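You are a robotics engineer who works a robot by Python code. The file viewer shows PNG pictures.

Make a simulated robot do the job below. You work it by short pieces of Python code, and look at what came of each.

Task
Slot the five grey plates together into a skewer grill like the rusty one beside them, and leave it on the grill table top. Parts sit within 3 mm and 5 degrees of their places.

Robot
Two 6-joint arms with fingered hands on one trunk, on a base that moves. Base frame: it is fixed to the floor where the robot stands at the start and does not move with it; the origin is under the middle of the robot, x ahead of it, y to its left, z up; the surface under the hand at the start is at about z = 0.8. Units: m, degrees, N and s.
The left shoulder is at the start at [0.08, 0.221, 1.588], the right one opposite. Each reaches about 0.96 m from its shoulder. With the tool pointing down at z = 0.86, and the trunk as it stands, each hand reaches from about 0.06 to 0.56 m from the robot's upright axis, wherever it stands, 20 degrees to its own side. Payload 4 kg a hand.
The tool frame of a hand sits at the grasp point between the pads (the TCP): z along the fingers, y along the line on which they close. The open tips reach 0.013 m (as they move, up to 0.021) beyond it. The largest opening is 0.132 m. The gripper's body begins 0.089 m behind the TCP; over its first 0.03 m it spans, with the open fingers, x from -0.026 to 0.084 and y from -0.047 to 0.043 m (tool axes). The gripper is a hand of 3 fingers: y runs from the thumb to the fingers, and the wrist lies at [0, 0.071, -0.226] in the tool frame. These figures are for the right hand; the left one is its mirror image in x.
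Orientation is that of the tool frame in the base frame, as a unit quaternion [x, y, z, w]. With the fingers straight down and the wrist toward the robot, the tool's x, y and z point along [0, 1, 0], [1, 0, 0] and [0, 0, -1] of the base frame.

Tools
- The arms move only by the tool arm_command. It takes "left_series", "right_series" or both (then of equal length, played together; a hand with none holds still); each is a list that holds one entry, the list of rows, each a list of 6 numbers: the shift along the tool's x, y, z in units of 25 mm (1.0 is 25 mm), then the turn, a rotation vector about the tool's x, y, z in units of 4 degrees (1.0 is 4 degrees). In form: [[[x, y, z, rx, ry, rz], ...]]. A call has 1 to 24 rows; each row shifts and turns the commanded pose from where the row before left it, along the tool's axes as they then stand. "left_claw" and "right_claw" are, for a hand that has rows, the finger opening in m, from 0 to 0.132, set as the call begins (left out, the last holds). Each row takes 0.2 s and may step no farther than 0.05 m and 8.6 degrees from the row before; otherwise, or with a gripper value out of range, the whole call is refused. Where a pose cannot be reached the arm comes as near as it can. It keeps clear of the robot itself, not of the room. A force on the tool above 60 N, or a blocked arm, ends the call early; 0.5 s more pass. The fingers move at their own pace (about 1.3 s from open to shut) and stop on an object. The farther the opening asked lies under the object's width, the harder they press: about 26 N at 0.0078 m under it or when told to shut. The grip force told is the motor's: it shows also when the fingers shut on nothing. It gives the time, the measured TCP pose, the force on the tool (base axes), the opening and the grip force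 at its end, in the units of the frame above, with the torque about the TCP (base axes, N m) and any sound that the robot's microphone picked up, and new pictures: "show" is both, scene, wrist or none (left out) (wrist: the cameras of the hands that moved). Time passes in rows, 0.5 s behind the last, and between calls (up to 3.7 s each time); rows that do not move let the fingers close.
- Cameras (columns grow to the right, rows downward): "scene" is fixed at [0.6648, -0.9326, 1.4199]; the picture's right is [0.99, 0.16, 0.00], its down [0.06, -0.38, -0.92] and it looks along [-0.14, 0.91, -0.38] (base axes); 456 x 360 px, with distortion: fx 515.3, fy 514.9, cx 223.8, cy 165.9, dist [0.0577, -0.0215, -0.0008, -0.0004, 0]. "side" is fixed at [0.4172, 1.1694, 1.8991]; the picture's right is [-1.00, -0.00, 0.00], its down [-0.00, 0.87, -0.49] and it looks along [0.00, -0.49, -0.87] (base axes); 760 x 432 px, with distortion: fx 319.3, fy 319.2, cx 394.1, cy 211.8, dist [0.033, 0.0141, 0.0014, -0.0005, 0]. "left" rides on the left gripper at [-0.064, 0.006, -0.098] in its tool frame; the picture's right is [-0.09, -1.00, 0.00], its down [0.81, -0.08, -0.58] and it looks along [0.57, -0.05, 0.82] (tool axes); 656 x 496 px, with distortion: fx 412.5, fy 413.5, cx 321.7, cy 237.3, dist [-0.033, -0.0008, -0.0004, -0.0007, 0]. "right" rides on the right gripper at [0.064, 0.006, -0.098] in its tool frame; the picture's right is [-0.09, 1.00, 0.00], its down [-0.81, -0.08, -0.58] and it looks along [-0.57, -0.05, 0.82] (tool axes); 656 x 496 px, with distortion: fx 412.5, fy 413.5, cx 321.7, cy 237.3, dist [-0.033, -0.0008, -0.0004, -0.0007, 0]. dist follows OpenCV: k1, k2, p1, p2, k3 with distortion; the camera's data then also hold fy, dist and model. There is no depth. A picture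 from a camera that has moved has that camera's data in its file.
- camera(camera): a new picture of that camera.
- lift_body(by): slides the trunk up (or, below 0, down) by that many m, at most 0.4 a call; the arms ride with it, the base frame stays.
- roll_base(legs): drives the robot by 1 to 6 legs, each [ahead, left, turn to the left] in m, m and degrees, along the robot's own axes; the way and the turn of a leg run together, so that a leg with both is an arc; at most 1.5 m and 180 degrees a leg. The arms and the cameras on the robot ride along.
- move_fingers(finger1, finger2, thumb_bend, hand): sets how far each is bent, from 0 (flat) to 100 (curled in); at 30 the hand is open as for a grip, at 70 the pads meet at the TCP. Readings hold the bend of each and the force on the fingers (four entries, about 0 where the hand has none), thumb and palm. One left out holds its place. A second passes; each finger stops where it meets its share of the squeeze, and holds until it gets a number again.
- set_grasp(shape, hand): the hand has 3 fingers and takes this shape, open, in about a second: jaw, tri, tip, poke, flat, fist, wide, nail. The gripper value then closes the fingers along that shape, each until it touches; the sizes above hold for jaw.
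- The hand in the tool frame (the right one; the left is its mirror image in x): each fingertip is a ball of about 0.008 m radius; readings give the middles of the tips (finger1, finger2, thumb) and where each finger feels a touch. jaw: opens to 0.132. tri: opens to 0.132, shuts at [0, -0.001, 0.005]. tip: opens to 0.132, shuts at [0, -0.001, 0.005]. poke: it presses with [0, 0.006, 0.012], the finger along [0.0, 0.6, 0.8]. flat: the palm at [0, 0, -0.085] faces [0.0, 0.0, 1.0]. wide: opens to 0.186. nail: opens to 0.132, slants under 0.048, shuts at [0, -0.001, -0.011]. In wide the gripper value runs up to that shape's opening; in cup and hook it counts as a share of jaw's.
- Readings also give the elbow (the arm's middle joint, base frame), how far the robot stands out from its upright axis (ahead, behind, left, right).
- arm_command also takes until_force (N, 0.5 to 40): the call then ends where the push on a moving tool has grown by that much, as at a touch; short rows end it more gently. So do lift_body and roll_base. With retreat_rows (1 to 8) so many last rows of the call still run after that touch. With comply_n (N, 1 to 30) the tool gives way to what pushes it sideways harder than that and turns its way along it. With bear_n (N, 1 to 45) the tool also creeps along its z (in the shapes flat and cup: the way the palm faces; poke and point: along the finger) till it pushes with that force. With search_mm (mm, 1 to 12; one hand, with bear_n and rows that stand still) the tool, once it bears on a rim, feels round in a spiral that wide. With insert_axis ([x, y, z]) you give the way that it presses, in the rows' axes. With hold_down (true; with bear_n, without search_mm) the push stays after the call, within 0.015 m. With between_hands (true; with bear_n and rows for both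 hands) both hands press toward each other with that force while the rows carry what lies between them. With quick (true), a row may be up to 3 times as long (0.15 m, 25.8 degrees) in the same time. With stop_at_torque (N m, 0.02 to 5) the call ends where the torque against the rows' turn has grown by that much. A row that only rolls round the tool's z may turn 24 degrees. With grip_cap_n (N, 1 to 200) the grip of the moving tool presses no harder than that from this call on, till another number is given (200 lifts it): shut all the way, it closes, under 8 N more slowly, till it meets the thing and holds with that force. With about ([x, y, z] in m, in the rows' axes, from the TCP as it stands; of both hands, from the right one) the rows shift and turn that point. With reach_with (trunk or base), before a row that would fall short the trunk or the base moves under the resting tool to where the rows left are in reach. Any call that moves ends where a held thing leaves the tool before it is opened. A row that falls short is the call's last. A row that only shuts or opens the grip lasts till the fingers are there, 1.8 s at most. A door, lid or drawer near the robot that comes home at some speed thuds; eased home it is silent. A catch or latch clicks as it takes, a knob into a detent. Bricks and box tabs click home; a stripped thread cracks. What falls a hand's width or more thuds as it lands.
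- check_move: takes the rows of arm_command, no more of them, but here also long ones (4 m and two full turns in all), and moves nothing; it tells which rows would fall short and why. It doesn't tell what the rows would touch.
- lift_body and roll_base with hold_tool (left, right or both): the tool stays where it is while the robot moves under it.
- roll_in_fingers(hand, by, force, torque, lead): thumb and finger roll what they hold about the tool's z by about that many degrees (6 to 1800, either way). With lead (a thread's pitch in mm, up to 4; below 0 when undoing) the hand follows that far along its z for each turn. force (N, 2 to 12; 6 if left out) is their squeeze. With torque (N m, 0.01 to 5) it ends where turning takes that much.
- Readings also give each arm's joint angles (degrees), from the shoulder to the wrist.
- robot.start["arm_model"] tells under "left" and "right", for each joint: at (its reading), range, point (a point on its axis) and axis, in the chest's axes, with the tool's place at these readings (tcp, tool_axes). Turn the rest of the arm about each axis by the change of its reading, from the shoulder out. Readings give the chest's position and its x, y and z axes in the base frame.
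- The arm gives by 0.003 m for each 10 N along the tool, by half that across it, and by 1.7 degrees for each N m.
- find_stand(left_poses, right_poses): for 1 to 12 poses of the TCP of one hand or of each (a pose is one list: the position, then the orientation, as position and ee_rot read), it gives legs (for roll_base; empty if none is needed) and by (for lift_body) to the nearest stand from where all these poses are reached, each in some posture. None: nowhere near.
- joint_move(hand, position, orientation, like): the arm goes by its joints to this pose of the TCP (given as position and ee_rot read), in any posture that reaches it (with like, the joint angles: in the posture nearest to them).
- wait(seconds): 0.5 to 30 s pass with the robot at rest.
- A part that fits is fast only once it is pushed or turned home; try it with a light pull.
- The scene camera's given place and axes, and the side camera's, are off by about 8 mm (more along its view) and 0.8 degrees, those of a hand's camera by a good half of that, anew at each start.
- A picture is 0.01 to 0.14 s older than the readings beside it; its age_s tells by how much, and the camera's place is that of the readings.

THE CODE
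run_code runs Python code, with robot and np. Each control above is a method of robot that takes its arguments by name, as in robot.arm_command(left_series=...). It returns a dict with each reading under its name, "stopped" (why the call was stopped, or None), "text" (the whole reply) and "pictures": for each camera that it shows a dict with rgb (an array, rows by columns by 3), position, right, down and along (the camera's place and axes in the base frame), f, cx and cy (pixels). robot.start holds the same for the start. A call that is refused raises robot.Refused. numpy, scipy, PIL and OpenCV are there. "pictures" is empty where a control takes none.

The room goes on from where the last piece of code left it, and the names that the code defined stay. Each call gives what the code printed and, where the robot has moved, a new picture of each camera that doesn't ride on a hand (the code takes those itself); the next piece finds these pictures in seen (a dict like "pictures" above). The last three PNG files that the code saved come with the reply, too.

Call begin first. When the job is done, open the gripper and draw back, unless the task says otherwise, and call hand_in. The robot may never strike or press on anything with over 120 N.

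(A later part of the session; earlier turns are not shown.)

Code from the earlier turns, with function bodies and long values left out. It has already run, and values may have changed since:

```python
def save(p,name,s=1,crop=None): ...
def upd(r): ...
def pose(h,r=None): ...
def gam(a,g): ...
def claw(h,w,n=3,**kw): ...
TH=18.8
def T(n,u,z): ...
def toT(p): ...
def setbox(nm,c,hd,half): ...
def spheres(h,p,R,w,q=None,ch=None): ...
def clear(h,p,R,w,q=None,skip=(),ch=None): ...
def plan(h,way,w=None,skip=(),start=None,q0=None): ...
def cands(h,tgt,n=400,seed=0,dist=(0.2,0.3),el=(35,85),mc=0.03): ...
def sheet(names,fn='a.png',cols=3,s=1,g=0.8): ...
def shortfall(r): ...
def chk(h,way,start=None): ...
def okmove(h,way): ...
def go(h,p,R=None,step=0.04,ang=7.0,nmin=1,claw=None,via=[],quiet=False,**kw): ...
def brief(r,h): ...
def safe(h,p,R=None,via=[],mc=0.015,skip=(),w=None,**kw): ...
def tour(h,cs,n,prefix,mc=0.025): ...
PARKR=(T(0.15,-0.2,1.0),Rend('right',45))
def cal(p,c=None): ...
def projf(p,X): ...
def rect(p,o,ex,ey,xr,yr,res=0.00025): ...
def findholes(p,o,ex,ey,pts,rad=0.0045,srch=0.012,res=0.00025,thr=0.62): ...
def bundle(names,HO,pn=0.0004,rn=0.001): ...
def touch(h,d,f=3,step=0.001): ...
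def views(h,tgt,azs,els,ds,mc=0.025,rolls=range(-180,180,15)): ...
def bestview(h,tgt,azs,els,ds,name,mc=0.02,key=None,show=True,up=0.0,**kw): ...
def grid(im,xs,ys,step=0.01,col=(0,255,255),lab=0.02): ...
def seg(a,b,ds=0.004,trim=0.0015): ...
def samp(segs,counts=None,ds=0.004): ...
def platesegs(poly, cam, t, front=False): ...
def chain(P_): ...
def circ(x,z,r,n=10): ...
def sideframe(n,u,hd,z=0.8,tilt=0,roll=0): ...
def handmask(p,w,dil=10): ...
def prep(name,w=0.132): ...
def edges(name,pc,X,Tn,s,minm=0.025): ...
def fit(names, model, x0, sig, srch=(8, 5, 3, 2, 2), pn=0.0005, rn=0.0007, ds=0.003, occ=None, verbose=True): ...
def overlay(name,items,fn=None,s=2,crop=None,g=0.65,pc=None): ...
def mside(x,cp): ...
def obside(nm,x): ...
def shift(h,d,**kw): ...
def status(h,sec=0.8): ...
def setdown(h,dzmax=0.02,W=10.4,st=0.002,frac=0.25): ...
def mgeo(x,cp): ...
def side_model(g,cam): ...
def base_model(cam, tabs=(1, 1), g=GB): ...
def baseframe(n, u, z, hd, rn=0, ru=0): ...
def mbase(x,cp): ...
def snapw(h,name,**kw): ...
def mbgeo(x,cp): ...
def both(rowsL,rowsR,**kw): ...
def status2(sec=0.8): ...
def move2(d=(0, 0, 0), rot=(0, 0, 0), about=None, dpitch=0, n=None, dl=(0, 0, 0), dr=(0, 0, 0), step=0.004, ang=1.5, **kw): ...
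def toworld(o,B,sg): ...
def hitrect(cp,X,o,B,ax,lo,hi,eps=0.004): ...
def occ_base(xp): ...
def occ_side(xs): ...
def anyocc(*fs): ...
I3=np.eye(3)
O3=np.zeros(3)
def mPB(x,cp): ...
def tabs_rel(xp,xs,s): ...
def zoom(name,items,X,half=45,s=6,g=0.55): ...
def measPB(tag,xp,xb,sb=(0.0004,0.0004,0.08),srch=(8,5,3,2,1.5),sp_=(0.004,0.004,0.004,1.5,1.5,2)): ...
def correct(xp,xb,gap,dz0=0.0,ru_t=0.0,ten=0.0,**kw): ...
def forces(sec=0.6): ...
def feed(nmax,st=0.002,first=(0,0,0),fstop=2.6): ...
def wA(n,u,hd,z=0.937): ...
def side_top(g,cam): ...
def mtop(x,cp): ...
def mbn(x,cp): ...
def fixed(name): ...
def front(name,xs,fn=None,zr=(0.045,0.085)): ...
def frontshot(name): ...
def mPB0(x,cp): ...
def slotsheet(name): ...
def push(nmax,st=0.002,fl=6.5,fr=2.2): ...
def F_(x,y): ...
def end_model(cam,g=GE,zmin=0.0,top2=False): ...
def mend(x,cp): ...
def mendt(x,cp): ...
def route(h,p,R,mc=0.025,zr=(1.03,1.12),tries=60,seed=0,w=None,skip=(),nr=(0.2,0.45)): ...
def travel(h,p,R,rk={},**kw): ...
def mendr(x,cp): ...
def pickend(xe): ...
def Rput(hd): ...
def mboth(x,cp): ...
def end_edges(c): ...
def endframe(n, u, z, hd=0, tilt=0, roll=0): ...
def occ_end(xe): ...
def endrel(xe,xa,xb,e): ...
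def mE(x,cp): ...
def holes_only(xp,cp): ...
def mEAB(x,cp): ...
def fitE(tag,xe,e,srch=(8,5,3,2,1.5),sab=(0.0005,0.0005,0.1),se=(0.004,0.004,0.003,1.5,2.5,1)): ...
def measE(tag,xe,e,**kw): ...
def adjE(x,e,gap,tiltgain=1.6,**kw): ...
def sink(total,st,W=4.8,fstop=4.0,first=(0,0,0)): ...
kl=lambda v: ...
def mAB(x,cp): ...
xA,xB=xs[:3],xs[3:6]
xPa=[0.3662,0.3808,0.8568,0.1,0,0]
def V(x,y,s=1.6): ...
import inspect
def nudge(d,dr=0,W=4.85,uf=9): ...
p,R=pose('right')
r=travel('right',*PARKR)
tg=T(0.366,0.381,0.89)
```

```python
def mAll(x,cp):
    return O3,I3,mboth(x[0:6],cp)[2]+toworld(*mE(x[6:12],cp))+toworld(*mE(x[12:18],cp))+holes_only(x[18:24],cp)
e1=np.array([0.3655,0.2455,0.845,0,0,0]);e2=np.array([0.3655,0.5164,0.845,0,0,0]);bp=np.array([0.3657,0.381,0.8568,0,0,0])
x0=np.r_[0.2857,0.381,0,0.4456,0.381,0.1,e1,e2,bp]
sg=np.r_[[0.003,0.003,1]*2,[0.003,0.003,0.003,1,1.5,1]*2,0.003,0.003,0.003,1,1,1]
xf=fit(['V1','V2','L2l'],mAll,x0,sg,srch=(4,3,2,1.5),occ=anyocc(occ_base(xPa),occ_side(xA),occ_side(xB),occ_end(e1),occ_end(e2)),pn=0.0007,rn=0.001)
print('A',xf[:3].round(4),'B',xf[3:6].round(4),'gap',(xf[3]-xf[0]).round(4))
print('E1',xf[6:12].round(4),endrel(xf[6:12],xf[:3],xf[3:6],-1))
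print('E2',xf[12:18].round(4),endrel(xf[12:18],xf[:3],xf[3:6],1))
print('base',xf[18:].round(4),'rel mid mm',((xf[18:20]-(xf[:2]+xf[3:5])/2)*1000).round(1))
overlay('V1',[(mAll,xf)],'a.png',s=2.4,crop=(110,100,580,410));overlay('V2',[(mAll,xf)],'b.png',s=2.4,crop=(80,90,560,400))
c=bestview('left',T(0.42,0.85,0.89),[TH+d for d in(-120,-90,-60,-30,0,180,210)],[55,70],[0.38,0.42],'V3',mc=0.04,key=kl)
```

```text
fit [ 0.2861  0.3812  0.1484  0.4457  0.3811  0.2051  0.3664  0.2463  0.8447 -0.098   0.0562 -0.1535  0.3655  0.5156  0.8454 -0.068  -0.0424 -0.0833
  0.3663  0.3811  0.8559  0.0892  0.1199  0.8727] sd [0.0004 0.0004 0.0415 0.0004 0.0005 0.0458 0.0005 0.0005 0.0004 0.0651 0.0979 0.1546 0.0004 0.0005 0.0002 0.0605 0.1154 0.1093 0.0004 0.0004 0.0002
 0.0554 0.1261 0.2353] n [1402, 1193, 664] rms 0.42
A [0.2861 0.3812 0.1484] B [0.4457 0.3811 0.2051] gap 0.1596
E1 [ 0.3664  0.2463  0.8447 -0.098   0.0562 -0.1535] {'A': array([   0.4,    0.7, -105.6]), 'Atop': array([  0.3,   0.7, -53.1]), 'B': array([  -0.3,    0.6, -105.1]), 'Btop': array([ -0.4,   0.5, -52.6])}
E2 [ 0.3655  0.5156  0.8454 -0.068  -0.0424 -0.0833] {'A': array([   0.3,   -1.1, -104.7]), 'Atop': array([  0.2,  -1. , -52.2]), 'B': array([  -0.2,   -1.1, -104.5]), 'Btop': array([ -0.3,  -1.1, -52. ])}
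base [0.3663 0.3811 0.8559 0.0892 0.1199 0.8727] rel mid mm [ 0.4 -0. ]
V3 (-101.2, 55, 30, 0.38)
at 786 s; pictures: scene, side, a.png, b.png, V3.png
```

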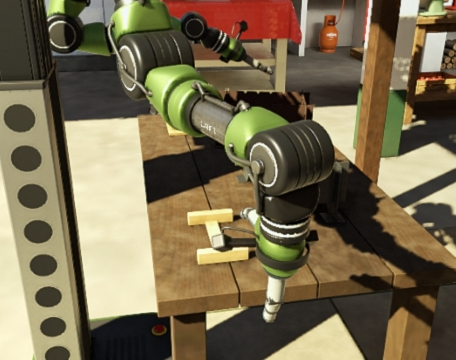

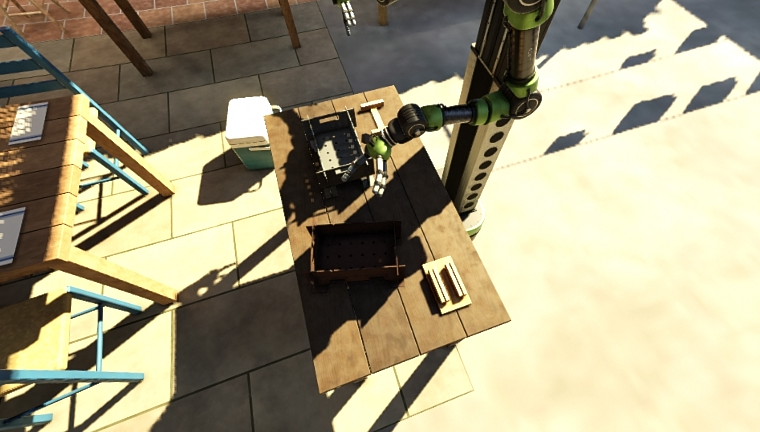

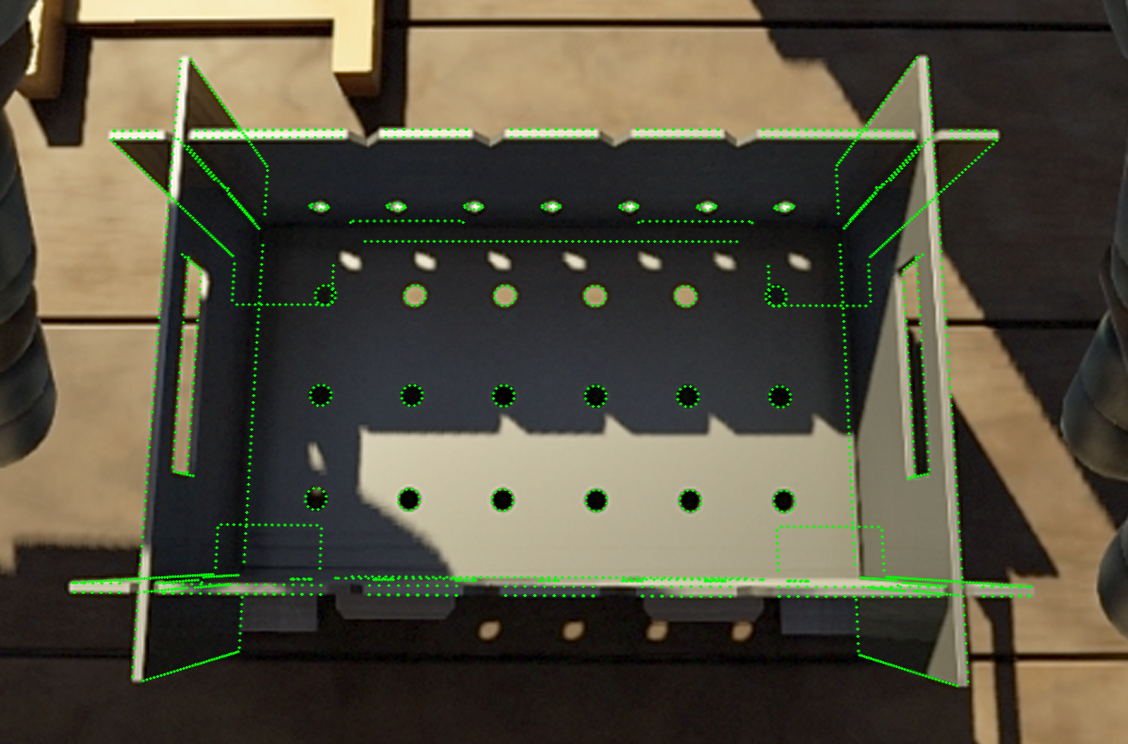

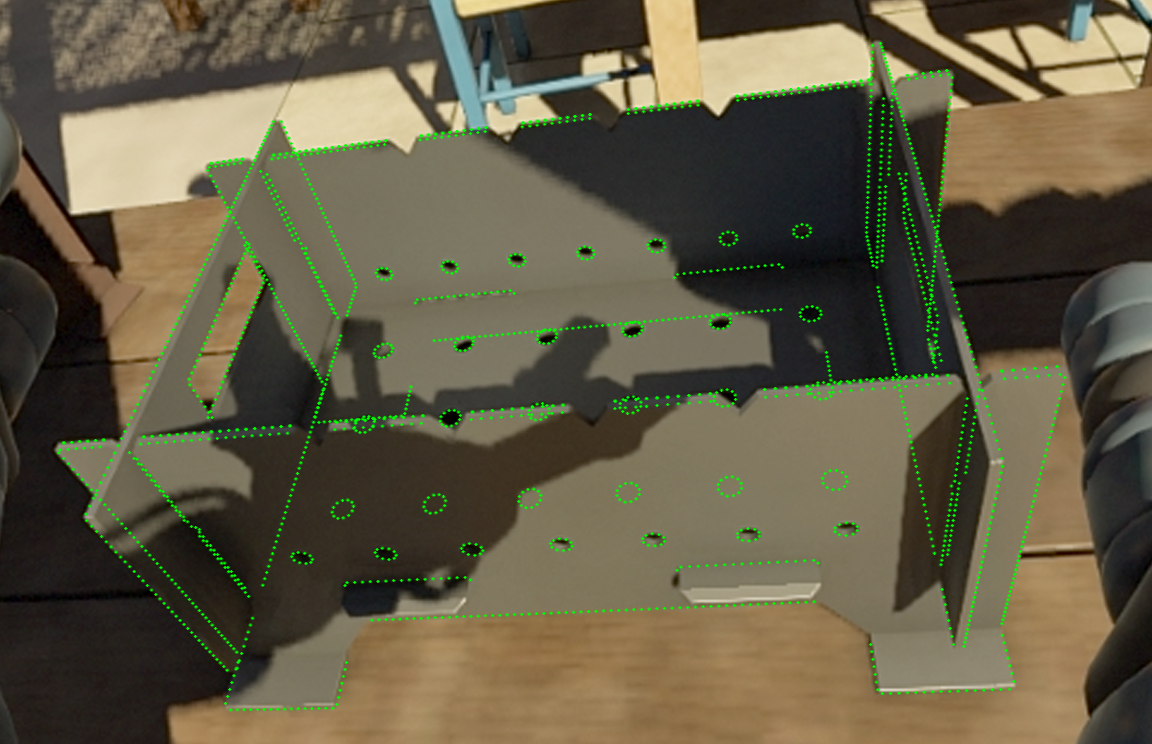

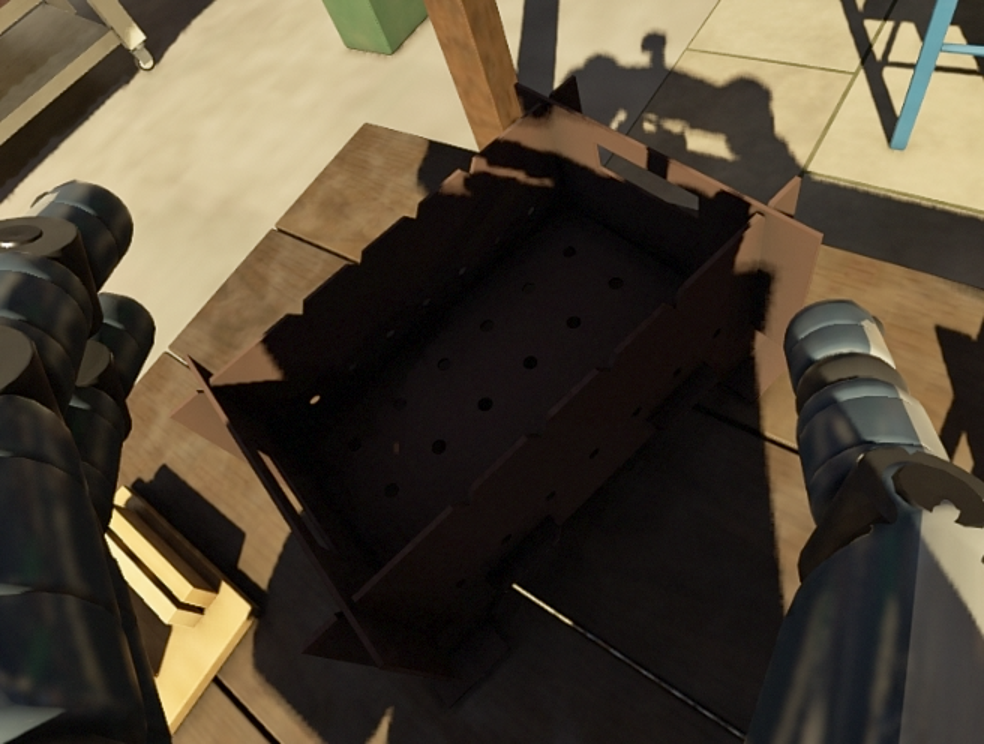

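```python
p,R=pose('left');print(toT(p))
try:
    safe('left',T(0.20,0.66,1.16),quiet=True,mc=0.04)
except Exception as e: print(e)
r=upd(robot.lift_body(by=0.18));print(r['stopped'])
status('left',1.0);status('right',1.0)
s=robot.camera(camera='scene')['pictures']['scene'];save(gam(s['rgb'],0.8)[70:320,120:456],'a.png',3)
s=robot.camera(camera='side')['pictures']['side'];save(gam(s['rgb'],0.7)[70:400,240:530],'b.png',3)
s0=robot.start['pictures']['side'];save(gam(s0['rgb'],0.7)[70:400,240:530],'c.png',3)
```

```text
[0.3461 0.7212 1.1069]
None
left T [0.2003 0.6604 1.1832] z [ 0.681  0.622 -0.387] y [-0.504  0.781  0.368] meanF [ 0.09  0.35 -0.05] M [ 0.03 -0.01  0.01] w 0.131 g 0.1 ff [0.1, 0.0, 0.1, 0.0, 0.1, 0.0] touch None []
right T [ 0.1444 -0.1982  1.0213] z [ 0.002  0.709 -0.705] y [-0.005  0.705  0.709] meanF [ 0.11 -0.12  0.01] M [-0.    0.02 -0.04] w 0.132 g 0.0 ff [0.1, 0.0, 0.1, 0.1, 0.1, 0.0] touch None []
at 790 s; pictures: scene, side, a.png, b.png, c.png
```

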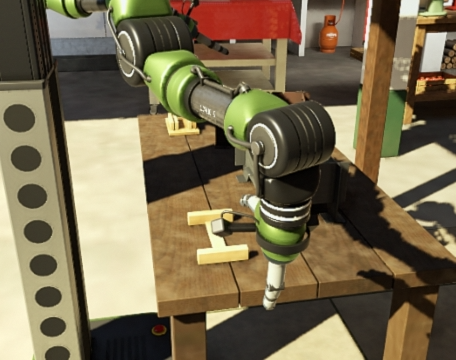

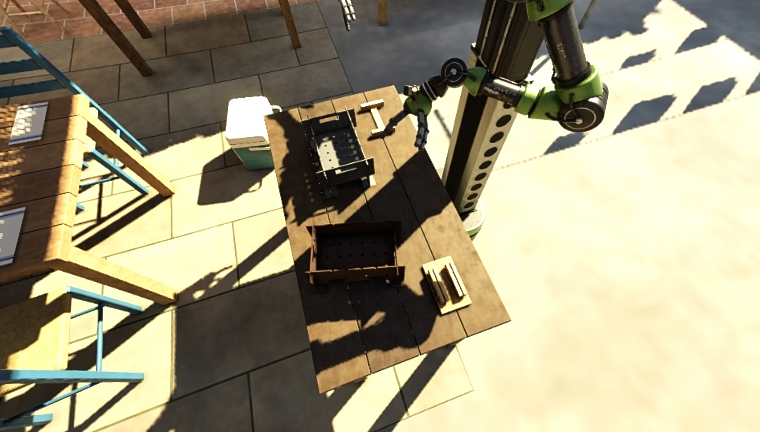

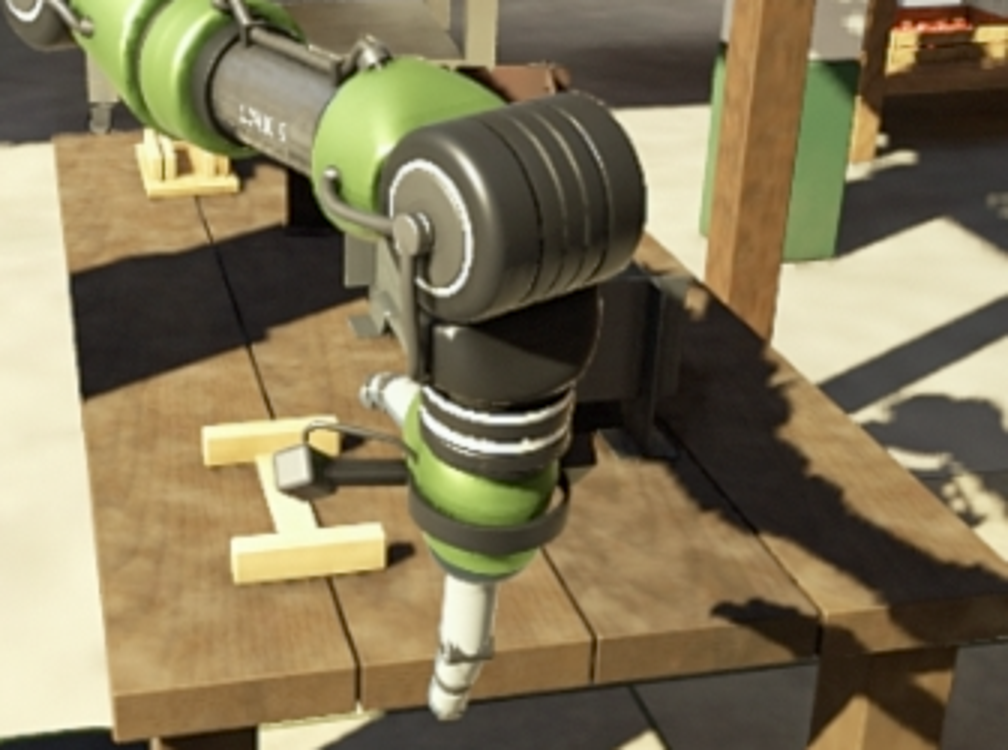

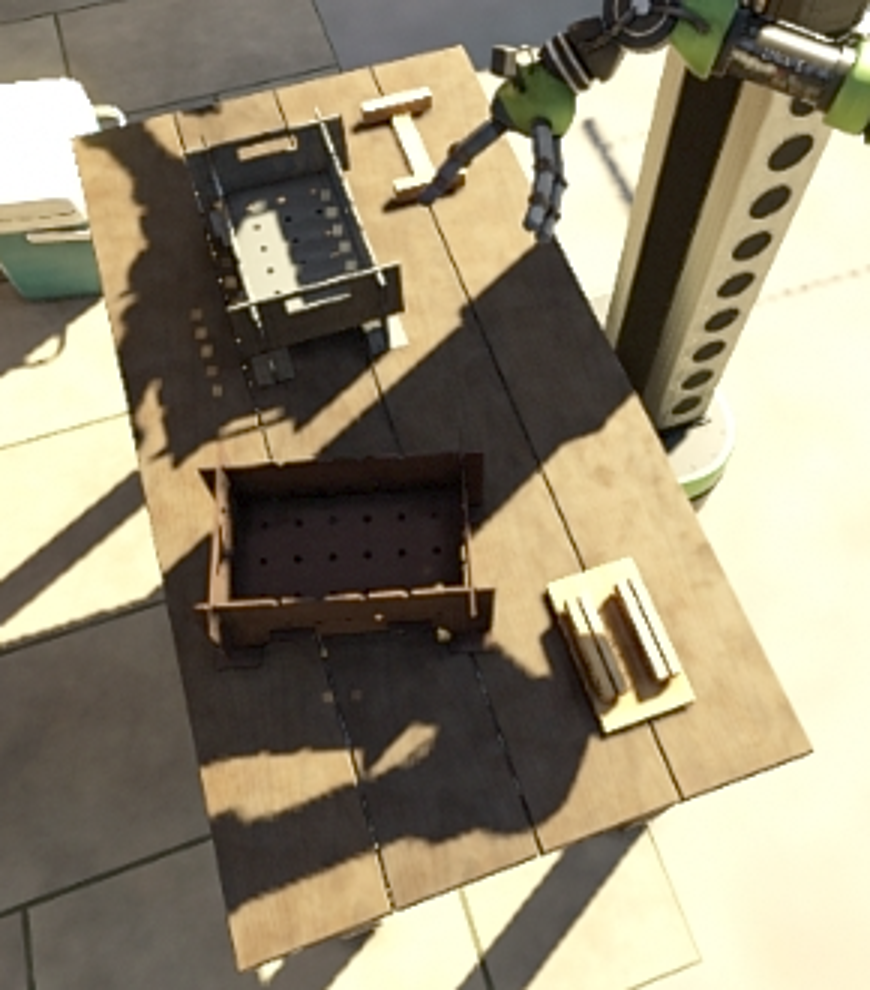

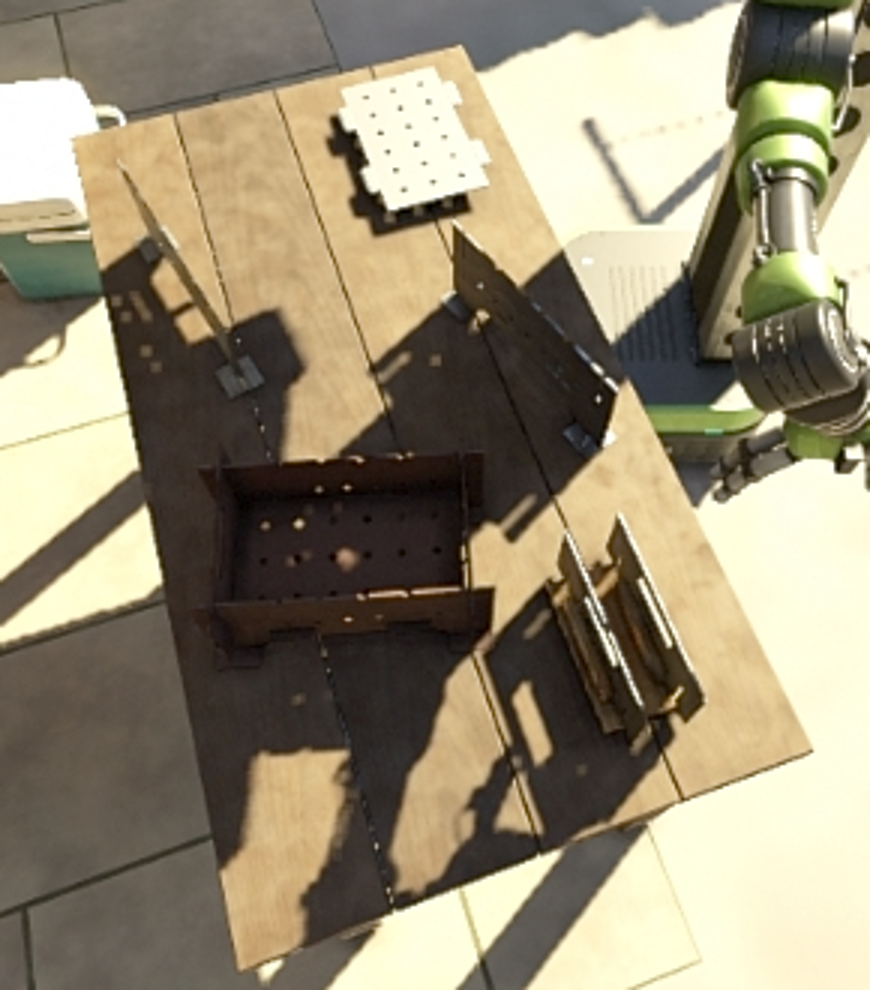

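Request:
hand_in()

```text
Handed in.
```

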